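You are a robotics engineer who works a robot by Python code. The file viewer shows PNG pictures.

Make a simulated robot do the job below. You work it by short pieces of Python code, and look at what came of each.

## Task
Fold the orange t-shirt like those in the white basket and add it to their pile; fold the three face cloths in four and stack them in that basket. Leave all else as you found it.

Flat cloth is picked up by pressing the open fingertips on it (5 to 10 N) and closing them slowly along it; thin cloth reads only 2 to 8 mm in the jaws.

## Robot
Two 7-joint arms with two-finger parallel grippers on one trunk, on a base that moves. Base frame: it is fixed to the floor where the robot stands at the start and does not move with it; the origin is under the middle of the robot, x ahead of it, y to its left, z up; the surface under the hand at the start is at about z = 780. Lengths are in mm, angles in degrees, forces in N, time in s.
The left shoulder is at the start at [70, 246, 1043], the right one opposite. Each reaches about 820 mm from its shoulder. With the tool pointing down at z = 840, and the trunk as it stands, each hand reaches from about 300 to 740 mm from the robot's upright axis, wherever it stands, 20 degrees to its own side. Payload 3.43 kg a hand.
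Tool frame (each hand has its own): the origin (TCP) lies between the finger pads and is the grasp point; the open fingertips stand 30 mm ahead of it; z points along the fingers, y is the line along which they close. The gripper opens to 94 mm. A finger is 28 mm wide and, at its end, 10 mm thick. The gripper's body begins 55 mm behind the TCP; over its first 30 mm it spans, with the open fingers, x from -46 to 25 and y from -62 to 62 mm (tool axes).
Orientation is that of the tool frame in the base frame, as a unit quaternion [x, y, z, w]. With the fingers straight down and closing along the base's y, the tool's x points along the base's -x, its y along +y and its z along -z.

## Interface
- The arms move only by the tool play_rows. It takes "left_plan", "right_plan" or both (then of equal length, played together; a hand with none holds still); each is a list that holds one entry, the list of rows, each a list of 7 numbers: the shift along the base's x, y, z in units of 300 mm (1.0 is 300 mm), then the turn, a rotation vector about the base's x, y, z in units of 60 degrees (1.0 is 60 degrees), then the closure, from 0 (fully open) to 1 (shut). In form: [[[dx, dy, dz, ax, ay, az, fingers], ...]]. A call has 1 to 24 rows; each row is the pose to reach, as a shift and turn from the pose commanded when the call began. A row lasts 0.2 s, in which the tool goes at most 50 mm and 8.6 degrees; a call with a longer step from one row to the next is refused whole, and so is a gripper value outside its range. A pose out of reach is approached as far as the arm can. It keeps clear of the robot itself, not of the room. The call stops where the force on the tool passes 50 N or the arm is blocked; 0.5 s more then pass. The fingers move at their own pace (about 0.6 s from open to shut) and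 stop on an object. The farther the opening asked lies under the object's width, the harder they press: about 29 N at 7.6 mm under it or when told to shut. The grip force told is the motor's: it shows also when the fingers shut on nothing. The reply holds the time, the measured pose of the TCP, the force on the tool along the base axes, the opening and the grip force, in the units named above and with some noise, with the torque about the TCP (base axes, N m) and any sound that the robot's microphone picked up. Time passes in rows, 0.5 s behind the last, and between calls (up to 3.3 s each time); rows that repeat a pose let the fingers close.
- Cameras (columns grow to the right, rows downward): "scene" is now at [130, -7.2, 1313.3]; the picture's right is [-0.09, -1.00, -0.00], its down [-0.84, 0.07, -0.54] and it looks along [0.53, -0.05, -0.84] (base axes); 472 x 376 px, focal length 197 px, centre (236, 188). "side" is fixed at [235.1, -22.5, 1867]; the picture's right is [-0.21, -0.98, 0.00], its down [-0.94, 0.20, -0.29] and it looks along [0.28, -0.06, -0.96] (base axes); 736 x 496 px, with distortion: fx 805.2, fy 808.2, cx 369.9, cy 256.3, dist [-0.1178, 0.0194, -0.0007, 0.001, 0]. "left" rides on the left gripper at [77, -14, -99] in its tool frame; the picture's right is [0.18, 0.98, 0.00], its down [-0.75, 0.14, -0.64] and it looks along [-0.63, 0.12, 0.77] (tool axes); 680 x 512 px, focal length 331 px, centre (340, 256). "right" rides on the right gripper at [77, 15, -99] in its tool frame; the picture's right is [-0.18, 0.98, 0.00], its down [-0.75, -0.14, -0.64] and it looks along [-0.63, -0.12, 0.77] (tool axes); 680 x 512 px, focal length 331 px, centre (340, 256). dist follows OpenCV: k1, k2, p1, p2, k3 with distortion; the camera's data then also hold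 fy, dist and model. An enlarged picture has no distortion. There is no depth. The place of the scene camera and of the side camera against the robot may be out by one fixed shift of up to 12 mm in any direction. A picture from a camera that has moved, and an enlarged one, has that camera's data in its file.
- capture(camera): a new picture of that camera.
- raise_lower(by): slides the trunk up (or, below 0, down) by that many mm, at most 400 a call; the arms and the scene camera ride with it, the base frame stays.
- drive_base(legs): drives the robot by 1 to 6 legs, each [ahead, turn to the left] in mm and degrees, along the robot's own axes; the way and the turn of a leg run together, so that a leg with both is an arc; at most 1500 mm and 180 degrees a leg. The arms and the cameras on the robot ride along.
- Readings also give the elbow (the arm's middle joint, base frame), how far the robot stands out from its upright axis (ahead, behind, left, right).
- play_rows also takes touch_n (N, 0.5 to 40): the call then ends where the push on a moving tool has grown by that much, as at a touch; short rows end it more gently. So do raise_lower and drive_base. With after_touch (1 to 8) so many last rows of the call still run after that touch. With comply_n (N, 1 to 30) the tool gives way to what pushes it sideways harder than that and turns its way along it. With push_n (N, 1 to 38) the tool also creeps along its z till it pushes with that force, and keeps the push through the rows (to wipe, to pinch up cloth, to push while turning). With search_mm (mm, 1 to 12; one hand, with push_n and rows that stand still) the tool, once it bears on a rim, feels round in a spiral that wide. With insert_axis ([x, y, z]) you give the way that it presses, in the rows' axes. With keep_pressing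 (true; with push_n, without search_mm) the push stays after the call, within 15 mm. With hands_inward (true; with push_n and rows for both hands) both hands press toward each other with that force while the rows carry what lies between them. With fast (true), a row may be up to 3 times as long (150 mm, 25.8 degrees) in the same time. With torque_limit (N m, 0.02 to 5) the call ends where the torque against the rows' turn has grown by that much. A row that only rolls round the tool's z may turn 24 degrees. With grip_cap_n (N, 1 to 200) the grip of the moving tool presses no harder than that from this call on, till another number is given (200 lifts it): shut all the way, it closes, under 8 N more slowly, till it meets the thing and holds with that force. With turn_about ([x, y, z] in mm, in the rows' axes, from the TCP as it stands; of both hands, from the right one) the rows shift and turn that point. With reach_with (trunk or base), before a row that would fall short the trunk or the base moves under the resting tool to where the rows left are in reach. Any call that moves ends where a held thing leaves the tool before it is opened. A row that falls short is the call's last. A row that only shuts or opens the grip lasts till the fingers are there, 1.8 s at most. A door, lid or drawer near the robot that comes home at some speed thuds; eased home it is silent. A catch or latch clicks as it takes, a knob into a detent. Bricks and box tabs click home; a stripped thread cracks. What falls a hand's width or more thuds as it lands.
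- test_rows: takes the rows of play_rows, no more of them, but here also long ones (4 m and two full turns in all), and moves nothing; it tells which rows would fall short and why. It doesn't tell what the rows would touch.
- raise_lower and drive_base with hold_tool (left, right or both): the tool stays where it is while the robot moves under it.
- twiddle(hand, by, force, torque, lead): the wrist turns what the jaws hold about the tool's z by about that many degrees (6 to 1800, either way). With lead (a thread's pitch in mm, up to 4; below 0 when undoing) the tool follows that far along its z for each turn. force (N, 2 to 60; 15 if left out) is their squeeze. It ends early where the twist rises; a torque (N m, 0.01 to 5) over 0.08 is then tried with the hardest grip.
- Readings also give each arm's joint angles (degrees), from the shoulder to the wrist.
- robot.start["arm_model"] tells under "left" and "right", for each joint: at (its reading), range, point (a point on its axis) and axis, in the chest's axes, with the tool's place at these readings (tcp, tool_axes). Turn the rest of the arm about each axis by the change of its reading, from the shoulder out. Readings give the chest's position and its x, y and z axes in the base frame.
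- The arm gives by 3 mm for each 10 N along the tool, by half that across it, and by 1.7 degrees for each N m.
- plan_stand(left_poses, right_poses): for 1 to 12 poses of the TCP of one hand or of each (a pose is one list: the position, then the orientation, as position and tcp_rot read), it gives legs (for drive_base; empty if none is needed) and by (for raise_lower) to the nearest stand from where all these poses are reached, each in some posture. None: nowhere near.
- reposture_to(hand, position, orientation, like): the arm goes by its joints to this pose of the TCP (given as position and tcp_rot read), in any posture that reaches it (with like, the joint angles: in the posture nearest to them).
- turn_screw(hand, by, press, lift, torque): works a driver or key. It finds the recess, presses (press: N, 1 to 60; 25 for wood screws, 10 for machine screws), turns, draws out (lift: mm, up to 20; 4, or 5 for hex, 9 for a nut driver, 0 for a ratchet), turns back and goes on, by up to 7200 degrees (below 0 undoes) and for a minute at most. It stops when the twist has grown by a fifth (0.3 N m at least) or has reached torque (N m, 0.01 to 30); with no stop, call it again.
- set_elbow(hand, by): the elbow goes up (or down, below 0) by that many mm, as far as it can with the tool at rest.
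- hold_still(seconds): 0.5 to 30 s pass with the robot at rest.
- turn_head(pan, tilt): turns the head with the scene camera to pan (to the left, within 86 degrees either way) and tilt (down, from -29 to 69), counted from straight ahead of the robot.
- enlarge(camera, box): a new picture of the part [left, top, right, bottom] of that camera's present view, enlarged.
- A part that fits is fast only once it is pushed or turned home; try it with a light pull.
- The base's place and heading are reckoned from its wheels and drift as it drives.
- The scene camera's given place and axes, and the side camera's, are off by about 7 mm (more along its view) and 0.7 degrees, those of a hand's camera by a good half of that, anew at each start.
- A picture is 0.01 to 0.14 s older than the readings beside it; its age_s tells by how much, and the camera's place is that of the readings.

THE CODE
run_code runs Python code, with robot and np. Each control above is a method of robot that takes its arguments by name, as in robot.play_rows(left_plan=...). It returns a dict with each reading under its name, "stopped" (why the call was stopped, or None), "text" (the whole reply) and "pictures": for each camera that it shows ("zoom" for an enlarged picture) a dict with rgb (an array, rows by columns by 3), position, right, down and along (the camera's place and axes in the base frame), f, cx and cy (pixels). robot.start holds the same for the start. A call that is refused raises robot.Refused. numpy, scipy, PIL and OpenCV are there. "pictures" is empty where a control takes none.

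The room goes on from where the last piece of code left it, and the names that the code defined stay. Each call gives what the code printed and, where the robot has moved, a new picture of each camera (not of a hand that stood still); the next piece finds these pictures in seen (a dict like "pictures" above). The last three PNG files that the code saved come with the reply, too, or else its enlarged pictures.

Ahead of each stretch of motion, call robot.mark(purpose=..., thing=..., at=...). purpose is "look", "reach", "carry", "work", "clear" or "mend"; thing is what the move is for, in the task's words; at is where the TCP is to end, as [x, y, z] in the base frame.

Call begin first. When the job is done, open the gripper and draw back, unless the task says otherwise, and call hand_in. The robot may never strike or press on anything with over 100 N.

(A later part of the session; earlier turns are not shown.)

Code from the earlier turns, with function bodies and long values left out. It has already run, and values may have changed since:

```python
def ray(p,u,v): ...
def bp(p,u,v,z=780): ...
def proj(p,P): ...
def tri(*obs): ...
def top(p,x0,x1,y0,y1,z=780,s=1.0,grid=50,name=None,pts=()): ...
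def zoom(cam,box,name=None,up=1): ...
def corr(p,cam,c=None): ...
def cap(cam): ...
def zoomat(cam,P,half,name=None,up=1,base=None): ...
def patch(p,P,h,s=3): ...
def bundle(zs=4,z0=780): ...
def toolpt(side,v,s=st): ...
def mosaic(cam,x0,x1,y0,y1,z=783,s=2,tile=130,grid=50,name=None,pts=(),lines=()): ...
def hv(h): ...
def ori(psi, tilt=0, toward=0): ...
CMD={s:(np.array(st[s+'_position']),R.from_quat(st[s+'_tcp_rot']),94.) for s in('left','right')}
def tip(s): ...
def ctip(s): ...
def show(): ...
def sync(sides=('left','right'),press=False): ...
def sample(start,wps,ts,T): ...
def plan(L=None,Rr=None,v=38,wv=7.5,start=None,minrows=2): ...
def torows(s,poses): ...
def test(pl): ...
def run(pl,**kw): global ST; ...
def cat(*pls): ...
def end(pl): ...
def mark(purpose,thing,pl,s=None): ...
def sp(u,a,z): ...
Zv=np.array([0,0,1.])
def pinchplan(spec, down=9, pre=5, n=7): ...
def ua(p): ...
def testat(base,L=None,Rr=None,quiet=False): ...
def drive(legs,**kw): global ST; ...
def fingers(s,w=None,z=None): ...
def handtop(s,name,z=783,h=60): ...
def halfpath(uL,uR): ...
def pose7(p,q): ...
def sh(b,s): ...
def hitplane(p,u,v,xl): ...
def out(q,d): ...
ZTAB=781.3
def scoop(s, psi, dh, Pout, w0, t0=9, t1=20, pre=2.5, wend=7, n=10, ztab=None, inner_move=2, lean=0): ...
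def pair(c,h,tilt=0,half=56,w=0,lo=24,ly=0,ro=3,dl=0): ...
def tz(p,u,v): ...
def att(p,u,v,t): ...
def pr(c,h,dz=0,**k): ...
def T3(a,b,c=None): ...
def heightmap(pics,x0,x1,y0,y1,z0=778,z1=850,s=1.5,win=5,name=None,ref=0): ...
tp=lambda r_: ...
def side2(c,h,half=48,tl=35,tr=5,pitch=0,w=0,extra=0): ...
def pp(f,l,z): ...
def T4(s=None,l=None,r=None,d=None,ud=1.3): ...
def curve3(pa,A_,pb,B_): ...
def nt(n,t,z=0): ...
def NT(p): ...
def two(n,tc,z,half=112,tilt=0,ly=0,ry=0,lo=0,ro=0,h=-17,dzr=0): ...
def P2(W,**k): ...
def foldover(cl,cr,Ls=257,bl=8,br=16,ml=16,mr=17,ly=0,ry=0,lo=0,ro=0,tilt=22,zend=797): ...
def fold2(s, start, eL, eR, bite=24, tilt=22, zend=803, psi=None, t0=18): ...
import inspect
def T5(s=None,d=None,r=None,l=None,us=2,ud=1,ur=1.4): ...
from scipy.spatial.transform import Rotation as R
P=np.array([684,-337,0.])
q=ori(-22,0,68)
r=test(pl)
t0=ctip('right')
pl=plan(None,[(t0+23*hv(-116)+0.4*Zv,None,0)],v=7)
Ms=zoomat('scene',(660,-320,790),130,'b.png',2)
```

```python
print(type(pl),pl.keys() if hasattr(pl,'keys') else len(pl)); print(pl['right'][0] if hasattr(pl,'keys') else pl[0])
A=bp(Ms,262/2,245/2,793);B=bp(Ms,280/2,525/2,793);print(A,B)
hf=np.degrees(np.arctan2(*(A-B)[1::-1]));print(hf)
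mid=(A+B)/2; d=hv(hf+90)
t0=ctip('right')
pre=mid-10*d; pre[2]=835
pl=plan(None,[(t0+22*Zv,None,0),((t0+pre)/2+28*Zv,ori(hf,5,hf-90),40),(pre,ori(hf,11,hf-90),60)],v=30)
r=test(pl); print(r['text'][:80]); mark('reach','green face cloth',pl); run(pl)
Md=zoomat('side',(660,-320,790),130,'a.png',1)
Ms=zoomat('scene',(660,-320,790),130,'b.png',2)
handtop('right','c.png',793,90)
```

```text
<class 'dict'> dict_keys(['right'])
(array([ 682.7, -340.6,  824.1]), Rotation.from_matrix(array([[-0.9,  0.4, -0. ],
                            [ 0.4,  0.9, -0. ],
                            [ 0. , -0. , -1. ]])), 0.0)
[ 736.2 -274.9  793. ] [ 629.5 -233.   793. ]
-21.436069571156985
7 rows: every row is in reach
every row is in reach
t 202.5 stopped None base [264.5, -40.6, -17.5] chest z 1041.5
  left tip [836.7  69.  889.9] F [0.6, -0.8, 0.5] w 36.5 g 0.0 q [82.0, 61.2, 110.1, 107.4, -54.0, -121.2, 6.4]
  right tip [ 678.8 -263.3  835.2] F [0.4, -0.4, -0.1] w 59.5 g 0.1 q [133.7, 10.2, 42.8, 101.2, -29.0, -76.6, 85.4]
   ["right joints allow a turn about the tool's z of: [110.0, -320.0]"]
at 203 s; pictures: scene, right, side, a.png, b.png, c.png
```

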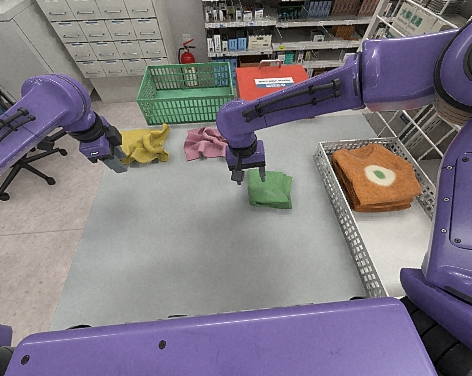

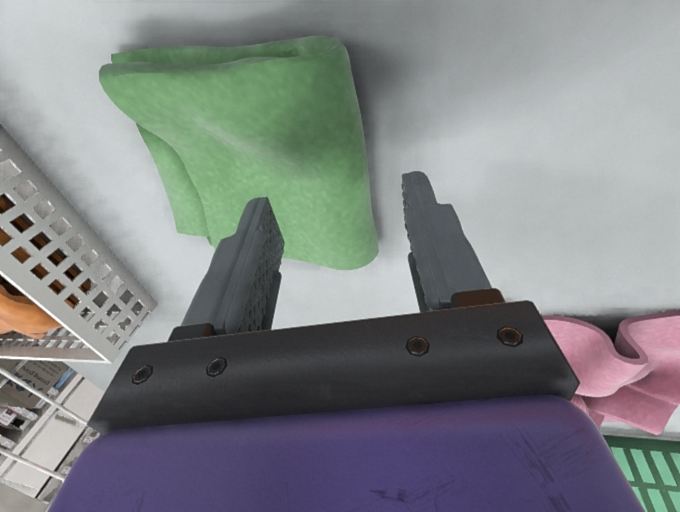

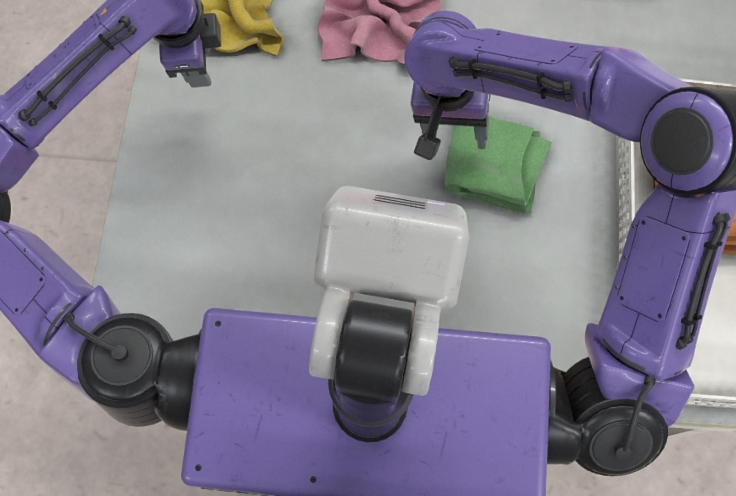

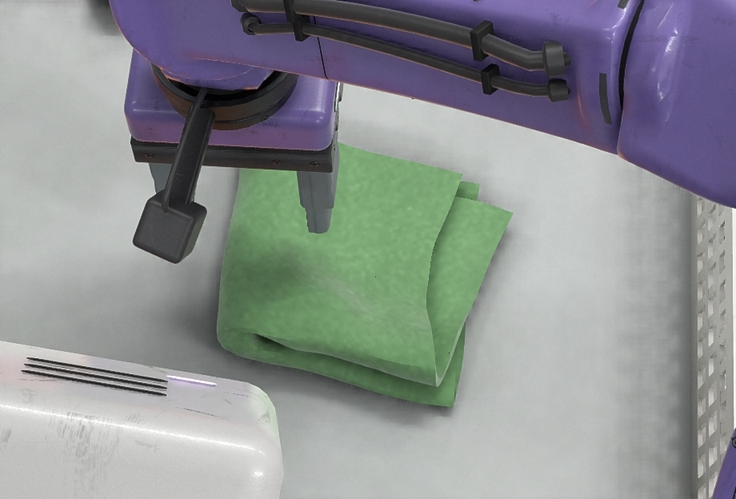

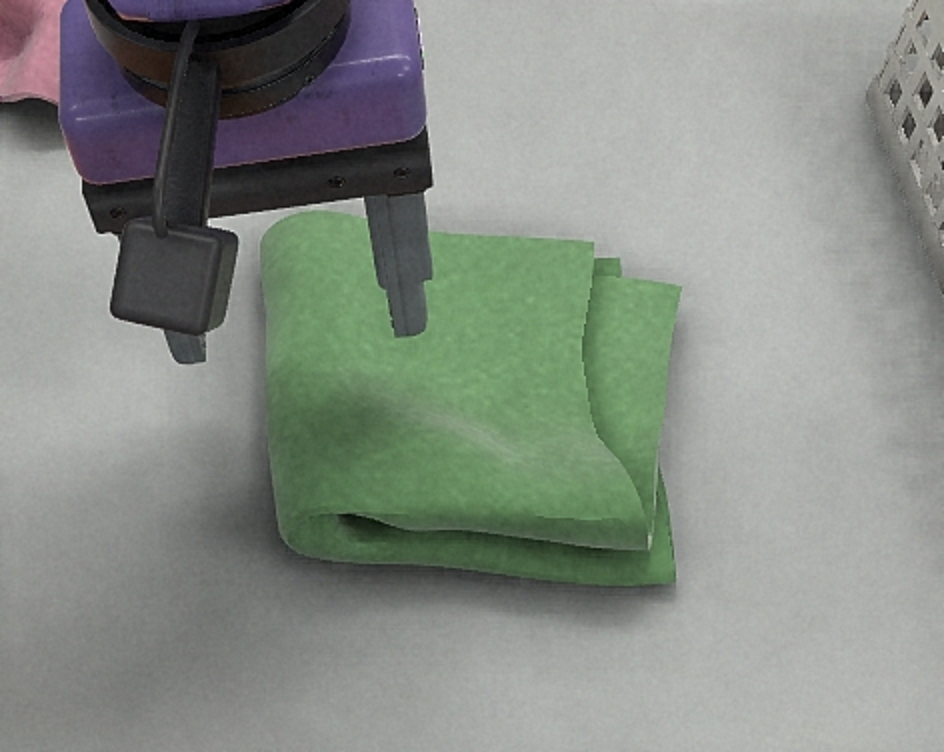

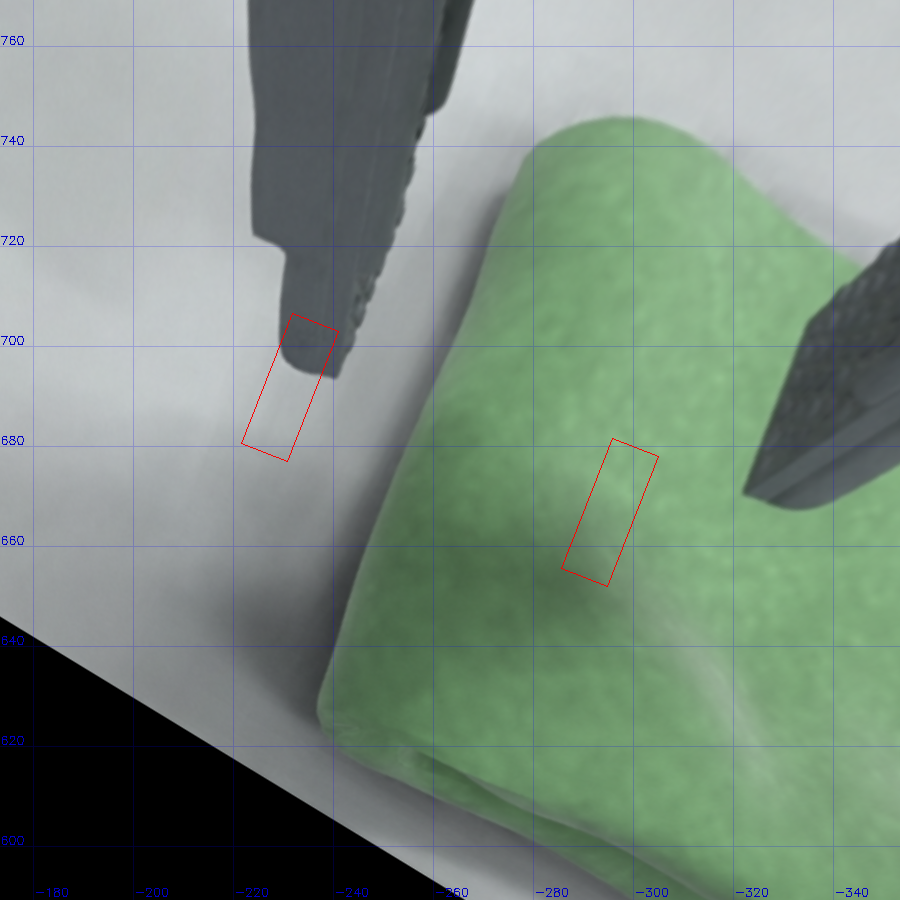

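```python
def scoop2(psi,dh,Pin,w0,wend,th,n=9,pre=1.2,tmax=32,ztab=None,th0=None,e=8):
    zt=ZTAB if ztab is None else ztab
    d=hv(dh); rows=[]
    for i,w in enumerate(np.linspace(w0,wend,n+1)):
        h=th if th0 is None else th0+(th-th0)*i/n
        a=min(np.arcsin(min(h/(w+e),.99)),np.radians(tmax))
        u=np.cos(a)*d-np.sin(a)*Zv
        p=np.array([Pin[0],Pin[1],0.])+(w/2)*np.cos(a)*d
        p[2]=zt-pre+(w/2+e)*np.sin(a)
        rows.append((p,ori(psi,np.degrees(a),dh+180),float(w)))
    return rows
hf=-20.5; d=hv(hf+90)
Pin=np.array([678,-254,0.])-41*d
rows=scoop2(hf,hf+90,Pin,56,14,13.5)
for r_ in rows[::3]: print(r_[0],r_[2])
pl1=plan(None,[(rows[0][0]+12*Zv,rows[0][1],56),rows[0]],v=14)
pl2={'right':rows[1:]+[(rows[-1][0]+1.0*Zv,rows[-1][1],0.)]*2}
pl=cat(pl1,pl2)
r=test(pl); print(r['text'][:200])
# check the later poses too
up=(rows[-1][0]+150*Zv-30*d,None,0)
for W in ([up],[(nt(492,-430,960),ori(-17,32,-107),0)],[(nt(492,-425,803),ori(-17,32,-107),0)]):
    p_=plan(None,W,start={'right':rows[-1]})
    print(testat(None,None,[ (W[0][0],W[0][1] or rows[-1][1],0)]) if False else test({'right':[rows[-1]]+p_['right']})['text'][:300])
```

```text
[ 673.2 -266.8  787.7] 56.0
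[ 670.7 -273.5  787.9] 42.0
[ 668.2 -280.2  788.3] 28.0
[ 665.7 -286.8  788. ] 14.0
17 rows: every row is in reach
every row is in reach
8 rows: every row is in reach
every row is in reach
15 rows: right hand would fall short: row 10, 11, 12, 13, 14, 15 (row 10: joint 1, 4 at its end (1 is at the shoulder); short by 21.0 mm and 0.0 degrees; the last pose is in reach with the trunk moved by -350.0 mm; with reach_with the robot looks for a place from which the rows are in reach)
right hand would fall short: row 10, 11, 12, 13, 14, 15 (row 10: joint 1, 4 at its end (1 is at the shoulder); short by 21.0 mm and 0.0 degrees; the last pose is in reach with the trunk moved by -350.0 mm; with reach_with the robot looks for a place from which the rows are in reach)
14 rows: right hand would fall short: row 10, 11, 12, 13, 14 (row 10: joint 4 at its end (1 is at the shoulder); short by 32.0 mm and 0.0 degrees; the last pose is in reach with the trunk moved by 150.0 mm; with reach_with the robot looks for a place from which the rows are in reach)
right hand would fall short: row 10, 11, 12, 13, 14 (row 10: joint 4 at its end (1 is at the shoulder); short by 32.0 mm and 0.0 degrees; the last pose is in reach with the trunk moved by 150.0 mm; with reach_with the robot looks for a place from which the rows are in reach)
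at 203 s; pictures: scene, side
```

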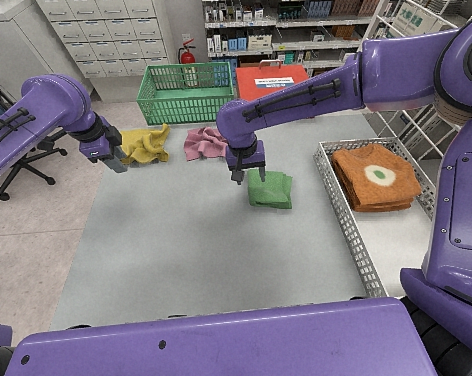

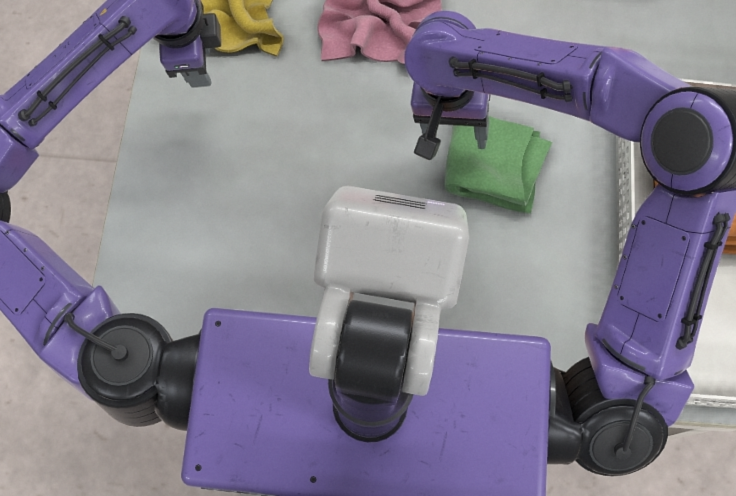

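```python
def short(r):
    t=r['text'].split('\n')[0]
    return 'ok' if 'every row' in t else t[:170]
for n_,t_,ti in [(515,-440,25),(515,-440,30),(525,-440,30),(505,-440,20),(515,-430,22)]:
    W=[(rows[-1][0]+150*Zv-30*d,None,0),(nt(n_+40,t_+40,965),ori(-17,ti,-107),0),(nt(n_,t_-25,890),ori(-17,ti,-107),0),(nt(n_,t_,797),ori(-17,ti,-107),0),(nt(n_,t_+35,805),ori(-17,ti-15,-107),0)]
    p_=plan(None,W,start={'right':rows[-1]},v=45)
    print(n_,t_,ti,len(p_['right']),short(test({'right':[rows[-1]]+p_['right']})))
mosaic('side',150,750,-820,-350,z=786,s=1.5,grid=50,name='a.png');
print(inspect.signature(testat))
```

```text
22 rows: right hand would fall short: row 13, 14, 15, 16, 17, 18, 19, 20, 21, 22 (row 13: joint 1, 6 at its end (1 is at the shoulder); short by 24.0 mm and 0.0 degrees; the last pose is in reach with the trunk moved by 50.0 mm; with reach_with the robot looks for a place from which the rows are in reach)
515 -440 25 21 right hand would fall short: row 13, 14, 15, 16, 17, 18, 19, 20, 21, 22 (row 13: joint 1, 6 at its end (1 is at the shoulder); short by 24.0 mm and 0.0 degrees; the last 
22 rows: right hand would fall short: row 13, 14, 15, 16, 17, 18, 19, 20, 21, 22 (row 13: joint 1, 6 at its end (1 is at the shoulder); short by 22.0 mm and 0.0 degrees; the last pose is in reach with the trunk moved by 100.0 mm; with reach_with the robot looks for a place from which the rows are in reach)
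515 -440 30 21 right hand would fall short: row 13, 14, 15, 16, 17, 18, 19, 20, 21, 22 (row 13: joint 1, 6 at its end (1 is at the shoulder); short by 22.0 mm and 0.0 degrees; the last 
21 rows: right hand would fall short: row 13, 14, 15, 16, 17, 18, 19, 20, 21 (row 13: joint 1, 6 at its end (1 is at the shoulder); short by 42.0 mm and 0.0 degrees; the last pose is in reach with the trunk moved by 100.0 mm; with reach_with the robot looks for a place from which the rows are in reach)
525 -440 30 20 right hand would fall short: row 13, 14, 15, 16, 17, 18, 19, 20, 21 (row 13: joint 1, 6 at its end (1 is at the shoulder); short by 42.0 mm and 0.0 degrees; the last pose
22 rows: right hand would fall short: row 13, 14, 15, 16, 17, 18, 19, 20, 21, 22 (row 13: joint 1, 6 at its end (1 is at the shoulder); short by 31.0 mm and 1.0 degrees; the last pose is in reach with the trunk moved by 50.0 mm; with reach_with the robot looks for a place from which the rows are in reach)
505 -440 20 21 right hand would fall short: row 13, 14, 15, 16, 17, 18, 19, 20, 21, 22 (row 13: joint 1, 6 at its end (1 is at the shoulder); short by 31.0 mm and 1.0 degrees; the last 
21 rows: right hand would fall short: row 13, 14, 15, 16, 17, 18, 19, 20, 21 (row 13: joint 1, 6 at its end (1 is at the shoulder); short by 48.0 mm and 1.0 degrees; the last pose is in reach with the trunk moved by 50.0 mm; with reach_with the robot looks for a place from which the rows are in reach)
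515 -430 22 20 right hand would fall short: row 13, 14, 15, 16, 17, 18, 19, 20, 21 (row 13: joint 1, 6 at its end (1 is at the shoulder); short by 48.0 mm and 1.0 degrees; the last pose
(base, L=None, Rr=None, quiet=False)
at 203 s; pictures: scene, side, a.png
```

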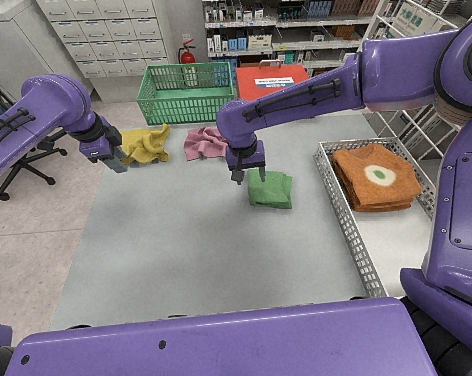

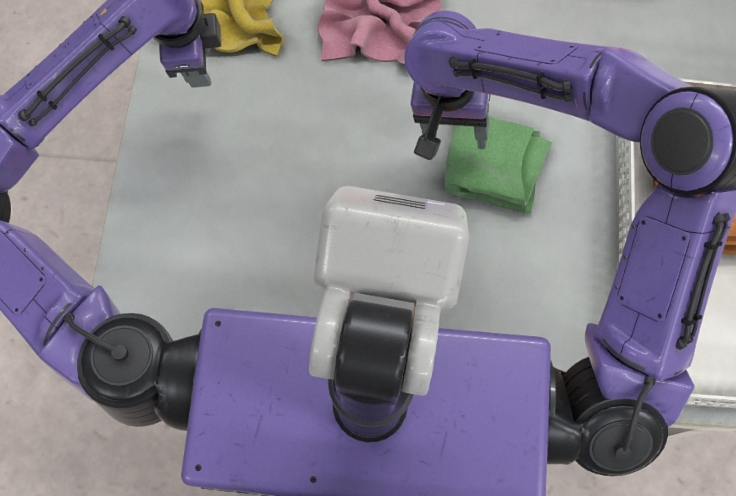

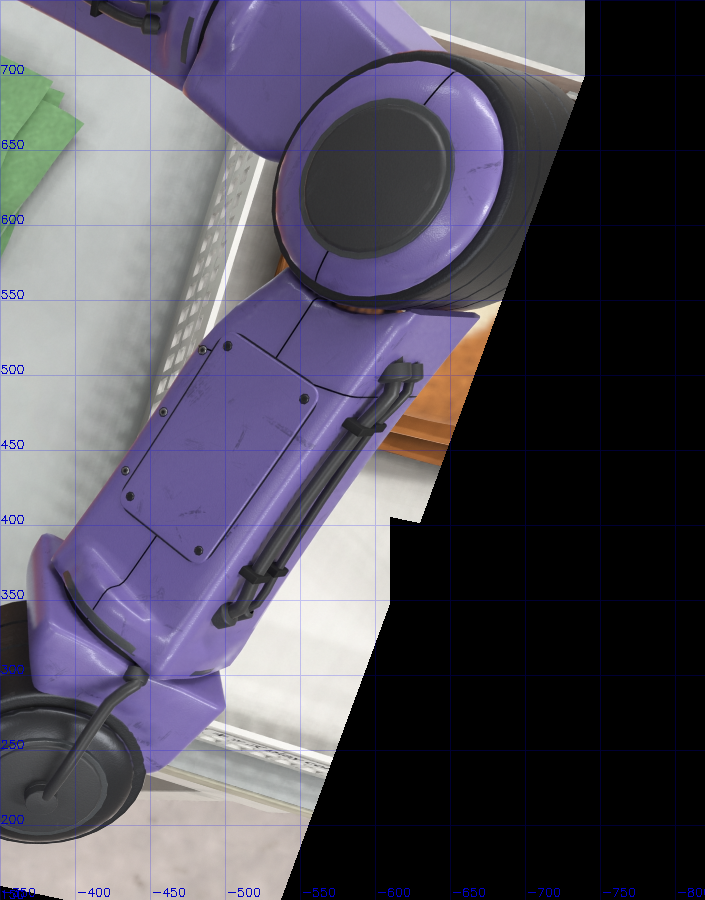

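```python
am=robot.start['arm_model']['right']
print({k:(v if k!='joints' else None) for k,v in am.items()} if isinstance(am,dict) else am)
try:
    for j in am['joints']: print(j)
except Exception as e: print(e)
n_,t_,ti=505,-432,30
W=[(rows[-1][0]+150*Zv-30*d,None,0),(nt(n_+40,t_+40,965),ori(-17,ti,-107),0),(nt(n_,t_-25,890),ori(-17,ti,-107),0),(nt(n_,t_,797),ori(-17,ti,-107),0),(nt(n_,t_+35,805),ori(-17,ti-15,-107),0)]
p_=plan(None,W,start={'right':rows[-1]},v=45)
for b in (60,90,120,150):
    B0=np.array([264.5,-40.6,0])-b*hv(-17.5)
    try:
        r=testat((B0[0],B0[1],-17.5),None,[rows[-1]]+p_['right'])
    except Exception as e: print('err',e)
```

```text
{'at': [152.04, 60.1, 50.86, 128.71, -24.42, -106.06, 91.15], 'range': [[-66.0, 170.0], [-23.0, 147.0], [-147.0, 147.0], [2.0, 144.0], [-164.0, 164.0], [-164.0, 164.0], [-172.0, 172.0]], 'point': [[69.8, -176.9, 0.1], [69.8, -246.1, 0.1], [90.1, -321.4, 38.4], [163.4, -485.6, 136.5], [242.2, -408.2, 147.6], [363.9, -216.3, 137.9], [363.9, -216.3, 82.9]], 'axis': [[0.0, -1.0, 0.0002], [0.8834, -0.0001, -0.4687], [0.2336, -0.8668, 0.4405], [-0.4287, 0.3148, 0.8468], [0.5349, 0.8438, -0.0429], [0.8662, 0.0183, -0.4994], [0.0009, -0.0008, -1.0]], 'slides': [False, False, False, False, False, False, False], 'tcp': [364.1, -216.4, -52.1], 'tool_axes': [[-1.0, -0.0015, -0.0009], [-0.0015, 1.0, -0.0008], [0.0009, -0.0008, -1.0]]}
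'joints'
(np.float64(207.27698295510638), np.float64(-22.557652029743615), -17.5) right hand would fall short: row 14, 15, 16, 17, 18, 19, 20, 21 (row 14: joint 1, 6 at its end (1 is at the shoulder); short by 42.0 mm and 0.0 degrees; another posture of the arm reaches the last pose; with reach_with the robot looks for a place from which the rows are in reach)
(np.float64(178.66547443265958), np.float64(-13.536478044615421), -17.5) right hand would fall short: row 14, 15, 16, 17, 18, 19 (row 14: joint 1, 6 at its end (1 is at the shoulder); short by 11.0 mm and 0.0 degrees; another posture of the arm reaches the last pose; with reach_with the robot looks for a place from which the rows are in reach)
(np.float64(150.05396591021275), np.float64(-4.515304059487228), -17.5) right hand would fall short: row 15, 16 (row 15: joint 1, 6 at its end (1 is at the shoulder); short by 8.0 mm and 0.0 degrees; another posture of the arm reaches the last pose; with reach_with the robot looks for a place from which the rows are in reach)
(np.float64(121.44245738776596), np.float64(4.505869925640965), -17.5) every row is in reach
at 203 s; pictures: scene, side
```

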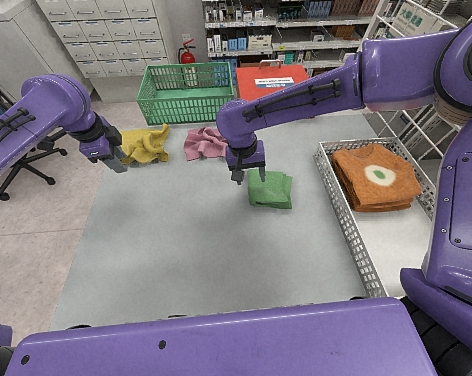

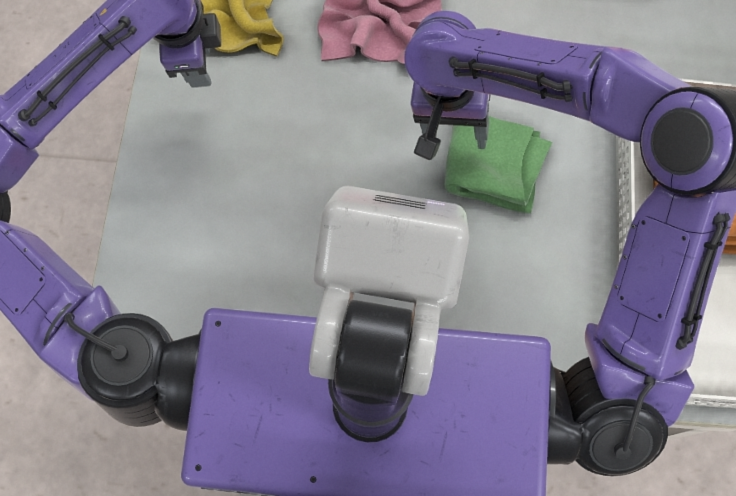

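```python
from scipy.optimize import least_squares
def FK(s,q):
    m=robot.start['arm_model'][s]
    Rm=np.eye(3);t=np.zeros(3);pts=[]
    for i in range(7):
        p=np.array(m['point'][i]);a=np.array(m['axis'][i]);a=a/np.linalg.norm(a)
        pts.append(Rm@p+t)
        Ri=R.from_rotvec(a*np.radians(q[i]-m['at'][i])).as_matrix()
        t=t+Rm@(p-Ri@p);Rm=Rm@Ri
    T=np.array(m['tool_axes']).T
    return Rm@np.array(m['tcp'])+t,Rm@T,pts
def margin(s,tipp,q_,base,cz,q0):
    Rb=R.from_euler('z',base[2],degrees=True).as_matrix()
    M=Rb.T@q_.as_matrix();p=Rb.T@(tipp-30*q_.as_matrix()[:,2]-np.array([base[0],base[1],cz]))
    rg=np.array(robot.start['arm_model'][s]['range'])
    def f(q):
        a,b,_=FK(s,q)
        mg=np.minimum(q-rg[:,0],rg[:,1]-q)
        return np.r_[a-p,200*R.from_matrix(b@M.T).as_rotvec(),0.05*np.maximum(0,25-mg)**1.5*0.3]
    r=least_squares(f,q0,max_nfev=60);q=r.x
    mg=np.minimum(q-rg[:,0],rg[:,1]-q)
    el=Rb@FK(s,q)[2][3]+np.array([base[0],base[1],cz])
    return round(mg.min()),int(mg.argmin()+1),q.round(0),el
qn=np.array([133.7,10.2,42.8,101.2,-29.0,-76.6,85.4])
a,b,_=FK('right',qn);Rb=R.from_euler('z',-17.5,degrees=True).as_matrix()
print(Rb@(a+30*b[:,2])+[264.5,-40.6,1041.5],tip('right'))
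q0=np.array([150,80,30,130,-30,-90,60.])
for b_ in (0,60):
  B0=np.array([264.5,-40.6,0])-b_*hv(-17.5);base=(B0[0],B0[1],-17.5)
  for cz in (1042,1120,1200):
    for name,psi,tw,ti,t_ in [('L30',-17,-107,30,-435),('L15',-17,-107,15,-435),('R25',163,73,25,-400),('far25',-107,163,25,-430)]:
        o=[]
        for z in (960,880,797):
            qq=q0.copy(); qq[6]+= {-17:0,163:-180,-107:90}[psi]
            m=margin('right',nt(505 if name!='far25' else 485,t_,z),ori(psi,ti,tw),base,cz,qq);o.append((m[0],m[1]))
        print(b_,cz,name,o,m[2],np.round(NT(m[3])))
```

```text
[ 678.9 -264.7  835.5] [ 678.8 -263.3  835.2]
0 1042 L30 [(-12, 2), (-9, 4), (-7, 4)] [ 155.   -6.  -33.  151. -112.  -11.   89.] [ 476. -193. 1295.]
0 1042 L15 [(-7, 2), (-1, 4), (-2, 4)] [  79.  127.   90.  146.  -76. -103.   53.] [ 184. -457. 1069.]
0 1042 R25 [(21, 4), (17, 4), (17, 4)] [  95.  129.   79.  127.  -38. -106. -150.] [ 173. -451. 1023.]
0 1042 far25 [(4, 3), (17, 4), (17, 4)] [  63.  112.  103.  127.  -41. -122.  147.] [ 259. -486. 1086.]
0 1120 L30 [(-8, 4), (-8, 4), (-1, 4)] [ 108.  122.   43.  145. -108. -118.   70.] [ 207. -463. 1057.]
0 1120 L15 [(-1, 4), (-2, 4), (3, 4)] [ 93. 124.  63. 141. -95. -98.  53.] [ 193. -463. 1100.]
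0 1120 R25 [(17, 4), (17, 4), (17, 2)] [ 109.  130.   58.  122.  -53. -102. -155.] [ 177. -444. 1049.]
0 1120 far25 [(17, 4), (17, 4), (21, 4)] [  98.  109.   61.  123.  -56. -121.  147.] [ 263. -490. 1096.]
0 1200 L30 [(-8, 4), (-2, 4), (9, 4)] [ 118.  119.   21.  135. -124. -106.   70.] [ 228. -466. 1115.]
0 1200 L15 [(-2, 4), (2, 4), (11, 4)] [ 107.  121.   38.  133. -111.  -90.   52.] [ 207. -464. 1139.]
0 1200 R25 [(17, 4), (17, 2), (11, 7)] [ 122.  133.   40.  114.  -65.  -97. -161.] [ 187. -432. 1085.]
0 1200 far25 [(17, 4), (21, 4), (25, 2)] [ 137.  122.   22.  115.  -70. -130.  147.] [ 253. -459. 1076.]
60 1042 L30 [(6, 4), (2, 4), (3, 4)] [ 123.  111.   48.  141.  -78. -139.   82.] [ 210. -485.  979.]
60 1042 L15 [(-1, 2), (8, 4), (8, 4)] [ 133.  121.   49.  136.  -67. -139.   70.] [ 189. -467.  939.]
60 1042 R25 [(25, 6), (25, 6), (25, 2)] [ 127.  122.   58.  119.  -39. -122. -134.] [ 174. -466.  951.]
60 1042 far25 [(-11, 3), (9, 7), (22, 7)] [  44.  101.  124.  117.  -37. -124.  150.] [ 259. -496. 1077.]
60 1120 L30 [(2, 4), (2, 4), (8, 4)] [ 139.  122.   22.  136. -101. -133.   72.] [ 197. -458.  993.]
60 1120 L15 [(8, 4), (8, 4), (12, 4)] [ 130.  122.   37.  132.  -90. -119.   58.] [ 180. -462. 1013.]
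60 1120 R25 [(25, 6), (25, 2), (24, 7)] [ 126.  123.   46.  115.  -53. -107. -148.] [ 172. -462. 1022.]
60 1120 far25 [(9, 7), (21, 7), (25, 7)] [ 107.   97.   54.  113.  -52. -119.  147.] [ 266. -498. 1101.]
60 1200 L30 [(2, 4), (8, 4), (17, 4)] [ 143.  119.    6.  127. -118. -115.   69.] [ 211. -462. 1074.]
60 1200 L15 [(8, 4), (11, 4), (20, 4)] [ 133.  120.   22.  124. -106. -102.   53.] [ 189. -462. 1087.]
60 1200 R25 [(25, 2), (25, 7), (16, 7)] [ 138.  128.   30.  107.  -65. -102. -156.] [ 179. -444. 1058.]
60 1200 far25 [(21, 7), (25, 7), (11, 1)] [ 159.  109.   -0.  105.  -66. -122.  146.] [ 263. -481. 1100.]
at 203 s; pictures: none, as the robot has not moved
```

```python
g0=rows[-1]
Wf=[(g0[0]+110*Zv-25*d,ori(-30,32,-120),0),(nt(600,-260,960),ori(-70,30,-160),0),(nt(480,-415,945),ori(-107,28,163),0),(nt(455,-425,880),ori(-107,26,163),0),(nt(490,-425,798),ori(-107,25,163),0),(nt(520,-425,806),ori(-107,10,163),0)]
Wr=[(g0[0]+110*Zv-25*d,ori(0,32,-90),0),(nt(600,-260,960),ori(90,28,0),0),(nt(505,-380,945),ori(163,25,73),0),(nt(500,-375,880),ori(163,25,73),0),(nt(500,-412,798),ori(163,25,73),0),(nt(500,-442,806),ori(163,10,73),0)]
for W in (Wf,Wr):
    p_=plan(None,W,start={'right':g0},v=45,wv=8)
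    rr=[g0]+p_['right']; print(len(rr))
    if len(rr)>24: rr=rr[::2]+[rr[-1]]
    r=test({'right':rr})
Ms=zoom('scene',[300,130,472,320],'b.png',2)
```

```text
22
22 rows: right hand would fall short: row 13, 14, 15, 16, 17, 18, 19, 20, 21, 22 (row 13: joint 1, 7 at its end (1 is at the shoulder); short by 33.0 mm and 5.0 degrees; another posture of the arm reaches the last pose; with reach_with the robot looks for a place from which the rows are in reach)
32
17 rows: right hand would fall short: row 7, 8, 9, 10, 11, 12, 13, 14 (row 7: joint 4 at its end (1 is at the shoulder); short by 25.0 mm and 8.0 degrees; another posture of the arm reaches the last pose; with reach_with the robot looks for a place from which the rows are in reach)
at 203 s; pictures: scene, side, b.png
```

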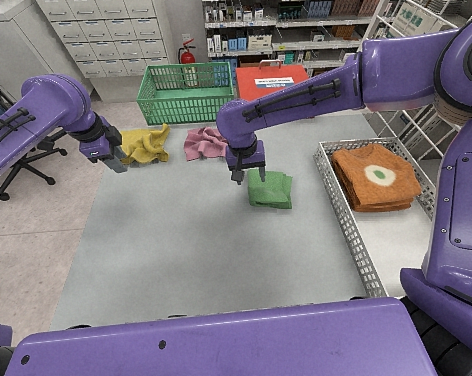

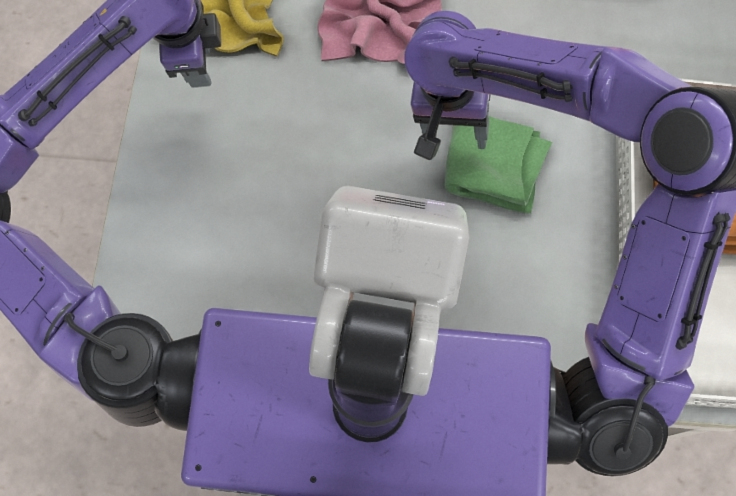

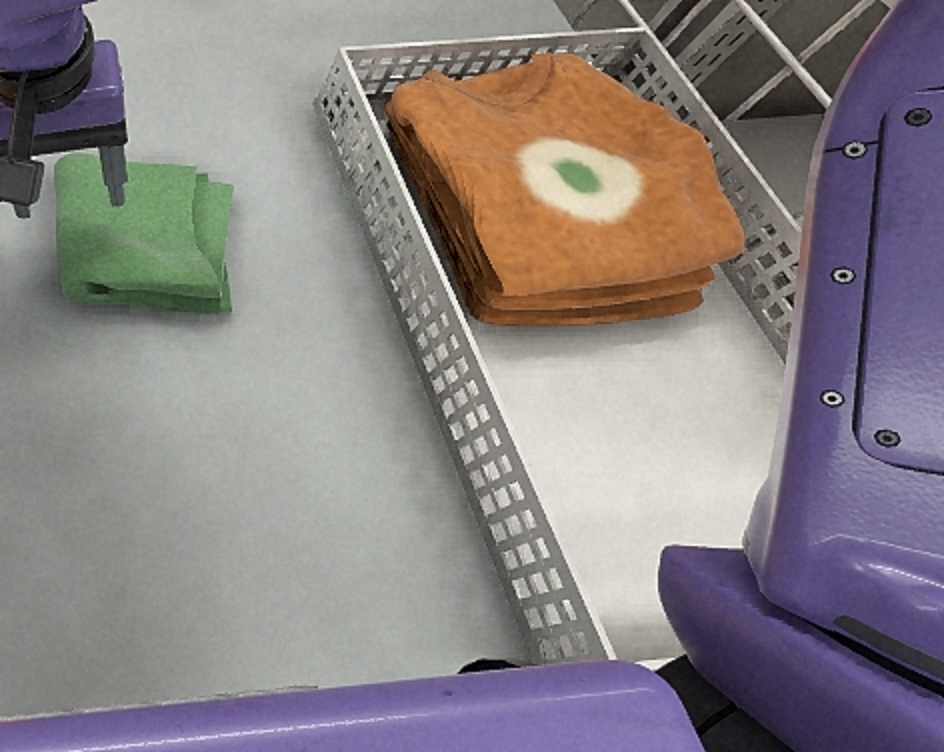

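```python
show()
print(NT(g0[0]))
Wr=[(g0[0]+95*Zv-20*d,ori(5,28,-85),0),(nt(735,-230,950),ori(90,18,0),0),(nt(620,-350,955),ori(148,20,58),0),(nt(510,-378,935),ori(163,22,73),0),(nt(500,-378,880),ori(163,24,73),0),(nt(500,-412,798),ori(163,25,73),0),(nt(500,-442,806),ori(163,10,73),0)]
p_=plan(None,Wr,start={'right':g0},v=45,wv=8)
rr=[g0]+p_['right']; print(len(rr))
if len(rr)>24: rr=[rr[int(round(i))] for i in np.linspace(0,len(rr)-1,24)]
r=test({'right':rr})
# basket corners from the scene picture
for nm,uv,z in [('far-left rim',(343,48),841),('far-right rim',(643,30),841),('near-left rim',(613,660),841),('near rim',(660,662),841),('right rim',(800,228),841),('right floor',(787,360),785),('pile near-left',(483,322),790),('pile near-right',(703,307),790)]:
    print(nm,np.round(NT(bp(Ms,uv[0]/2,uv[1]/2,z))))
```

```text
t 202.5 stopped None base [264.5, -40.6, -17.5] chest z 1041.5
  left tip [836.7  69.  889.9] F [0.6, -0.8, 0.5] w 36.5 g 0.0 q [82.0, 61.2, 110.1, 107.4, -54.0, -121.2, 6.4]
  right tip [ 678.8 -263.3  835.2] F [0.4, -0.4, -0.1] w 59.5 g 0.1 q [133.7, 10.2, 42.8, 101.2, -29.0, -76.6, 85.4]
   ["right joints allow a turn about the tool's z of: [110.0, -320.0]"]
[720.5 -79.7 788. ]
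32
24 rows: right hand would fall short: row 20 (row 20: joint 4 at its end (1 is at the shoulder); short by 55.0 mm and 253.0 degrees; another posture of the arm reaches the last pose; with reach_with the robot looks for a place from which the rows are in reach)
far-left rim [ 844. -291.  841.]
far-right rim [ 840. -552.  841.]
near-left rim [ 393. -288.  841.]
near rim [ 389. -313.  841.]
right rim [ 639. -559.  841.]
right floor [ 562. -548.  785.]
pile near-left [ 610. -338.  790.]
pile near-right [ 606. -506.  790.]
at 203 s; pictures: scene, side
```

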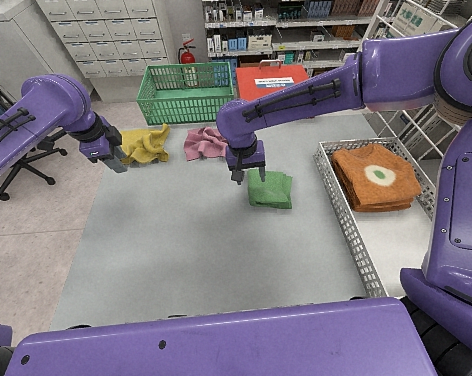

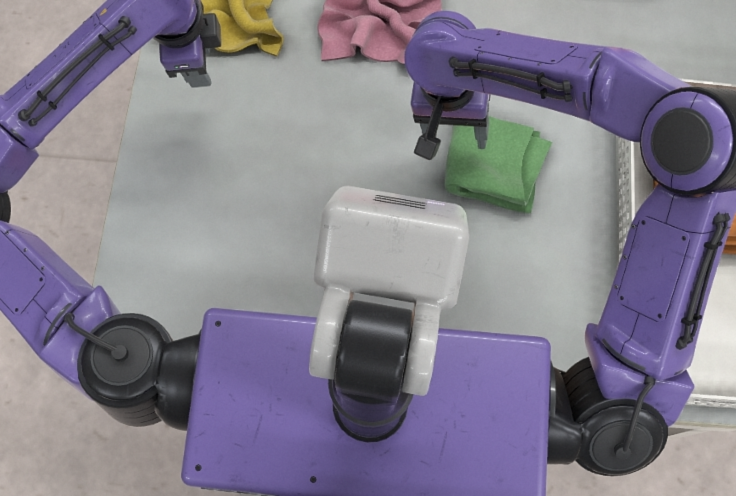

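```python
pl=cat(pl1,pl2)
mark('reach','green face cloth',pl); run(pl)
Ms=zoomat('scene',(660,-300,800),130,'b.png',2)
Mr=zoom('right',[150,0,600,340],'c.png',1.4)
```

```text
t 205.3 stopped stopped in row 9 (right hand): the force on the tool passed its limit at 63 N (the readings are from after the stop); the commanded pose is now the measured one base [264.5, -40.6, -17.5] chest z 1042.0
  left tip [835.9  70.4 890.7] F [0.1, -0.5, -0.2] w 36.5 g 0.1 q [82.0, 61.3, 110.2, 107.4, -54.0, -121.1, 6.3]
  right tip [ 674.8 -265.7  787.4] F [-2.4, 2.6, 5.1] w 47.8 g 0.1 q [129.0, 8.0, 40.1, 101.8, -35.4, -70.0, 85.6]
   ["right joints allow a turn about the tool's z of: [110.0, -310.0]", 'stops so far: 1, the hardest at 63 N', 'stopped in row 9 (right hand): the force on the tool passed its limit at 63 N (the readings are from after the stop); the commanded pose is now the measured one']
at 205 s; hardest force stop 63 N; pictures: scene, right, side, b.png, c.png
```

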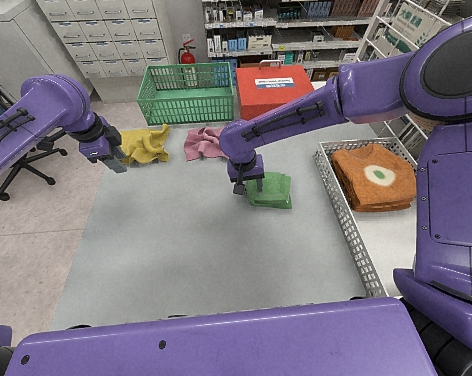

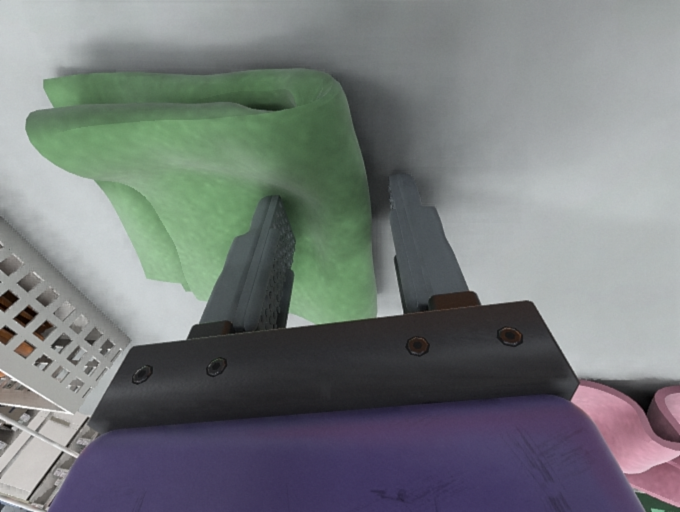

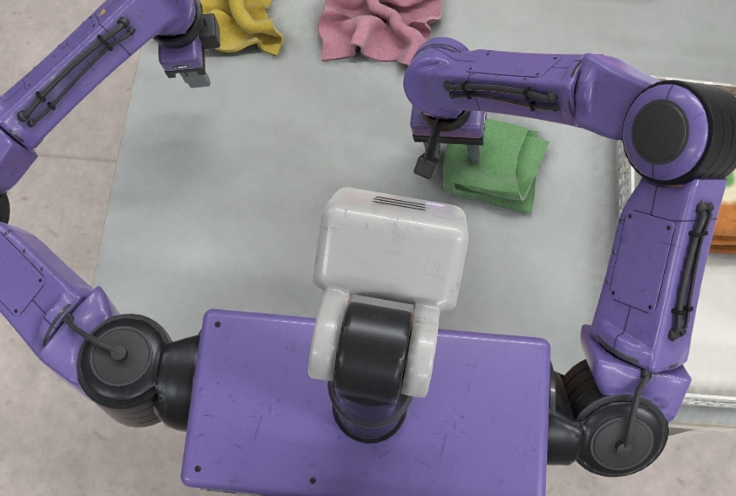

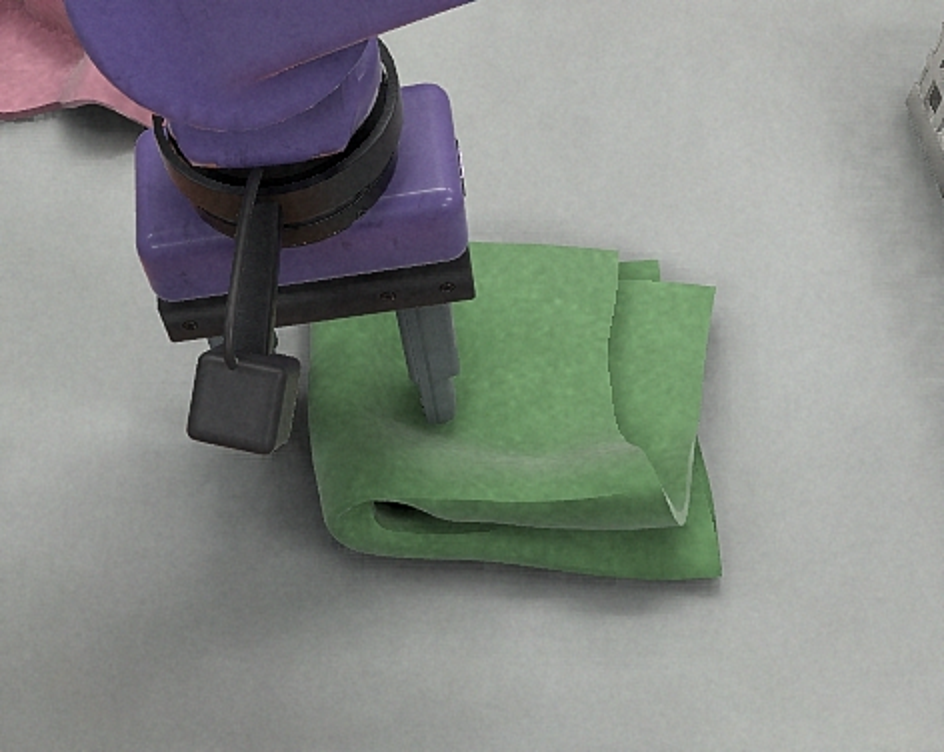

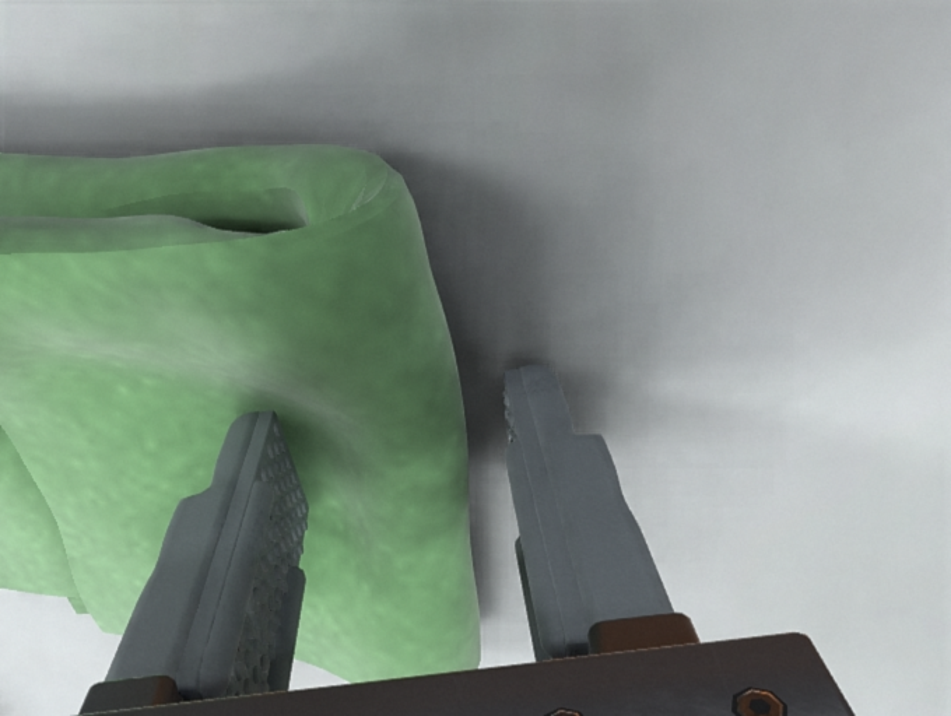

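```python
print(ctip('right'),tip('right'))
qc=CMD['right'][1] if not hasattr(CMD['right'],'keys') else None
M=qc.as_matrix(); print('tilt',np.degrees(np.arccos(-M[2,2])),M[:,0])
a=np.arccos(-M[2,2])
Pin=ctip('right')-47.8/2*np.cos(a)*d
rows=scoop2(hf,hf+90,Pin,47.8,15,12.0,n=7,pre=-0.9,tmax=30)
pl={'right':rows+[(rows[-1][0]+1.5*Zv,rows[-1][1],0.)]*2}
print(short(test(pl))); run(pl,touch_n=15)
Ms=zoomat('scene',(660,-300,800),130,'b.png',2)
Mr=zoom('right',[150,0,600,340],'c.png',1.4)
```

```text
[ 674.7 -266.   785.8] [ 674.8 -265.7  787.4]
tilt 11.548651805326667 [-0.9  0.4 -0. ]
10 rows: every row is in reach
ok
t 206.6 stopped stopped in row 1 (right hand): the force on the tool changed by as much as was asked; the commanded pose now lies on the row's line, as far along as the tool got base [264.5, -40.6, -17.5] chest z 1041.9
  left tip [836.3  69.2 889.8] F [0.6, -0.4, -0.3] w 36.5 g 0.0 q [81.9, 61.1, 110.1, 107.3, -54.2, -121.0, 6.3]
  right tip [ 674.5 -265.7  787.7] F [0.2, 2.2, 4.3] w 47.8 g 0.1 q [129.6, 7.7, 39.7, 102.3, -35.5, -69.0, 85.5]
   ["right joints allow a turn about the tool's z of: [110.0, -310.0]", 'stops so far: 1, the hardest at 63 N', "stopped in row 1 (right hand): the force on the tool changed by as much as was asked; the commanded pose now lies on the row's line, as far along as the tool got"]
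at 207 s; pictures: scene, side, b.png, c.png
```

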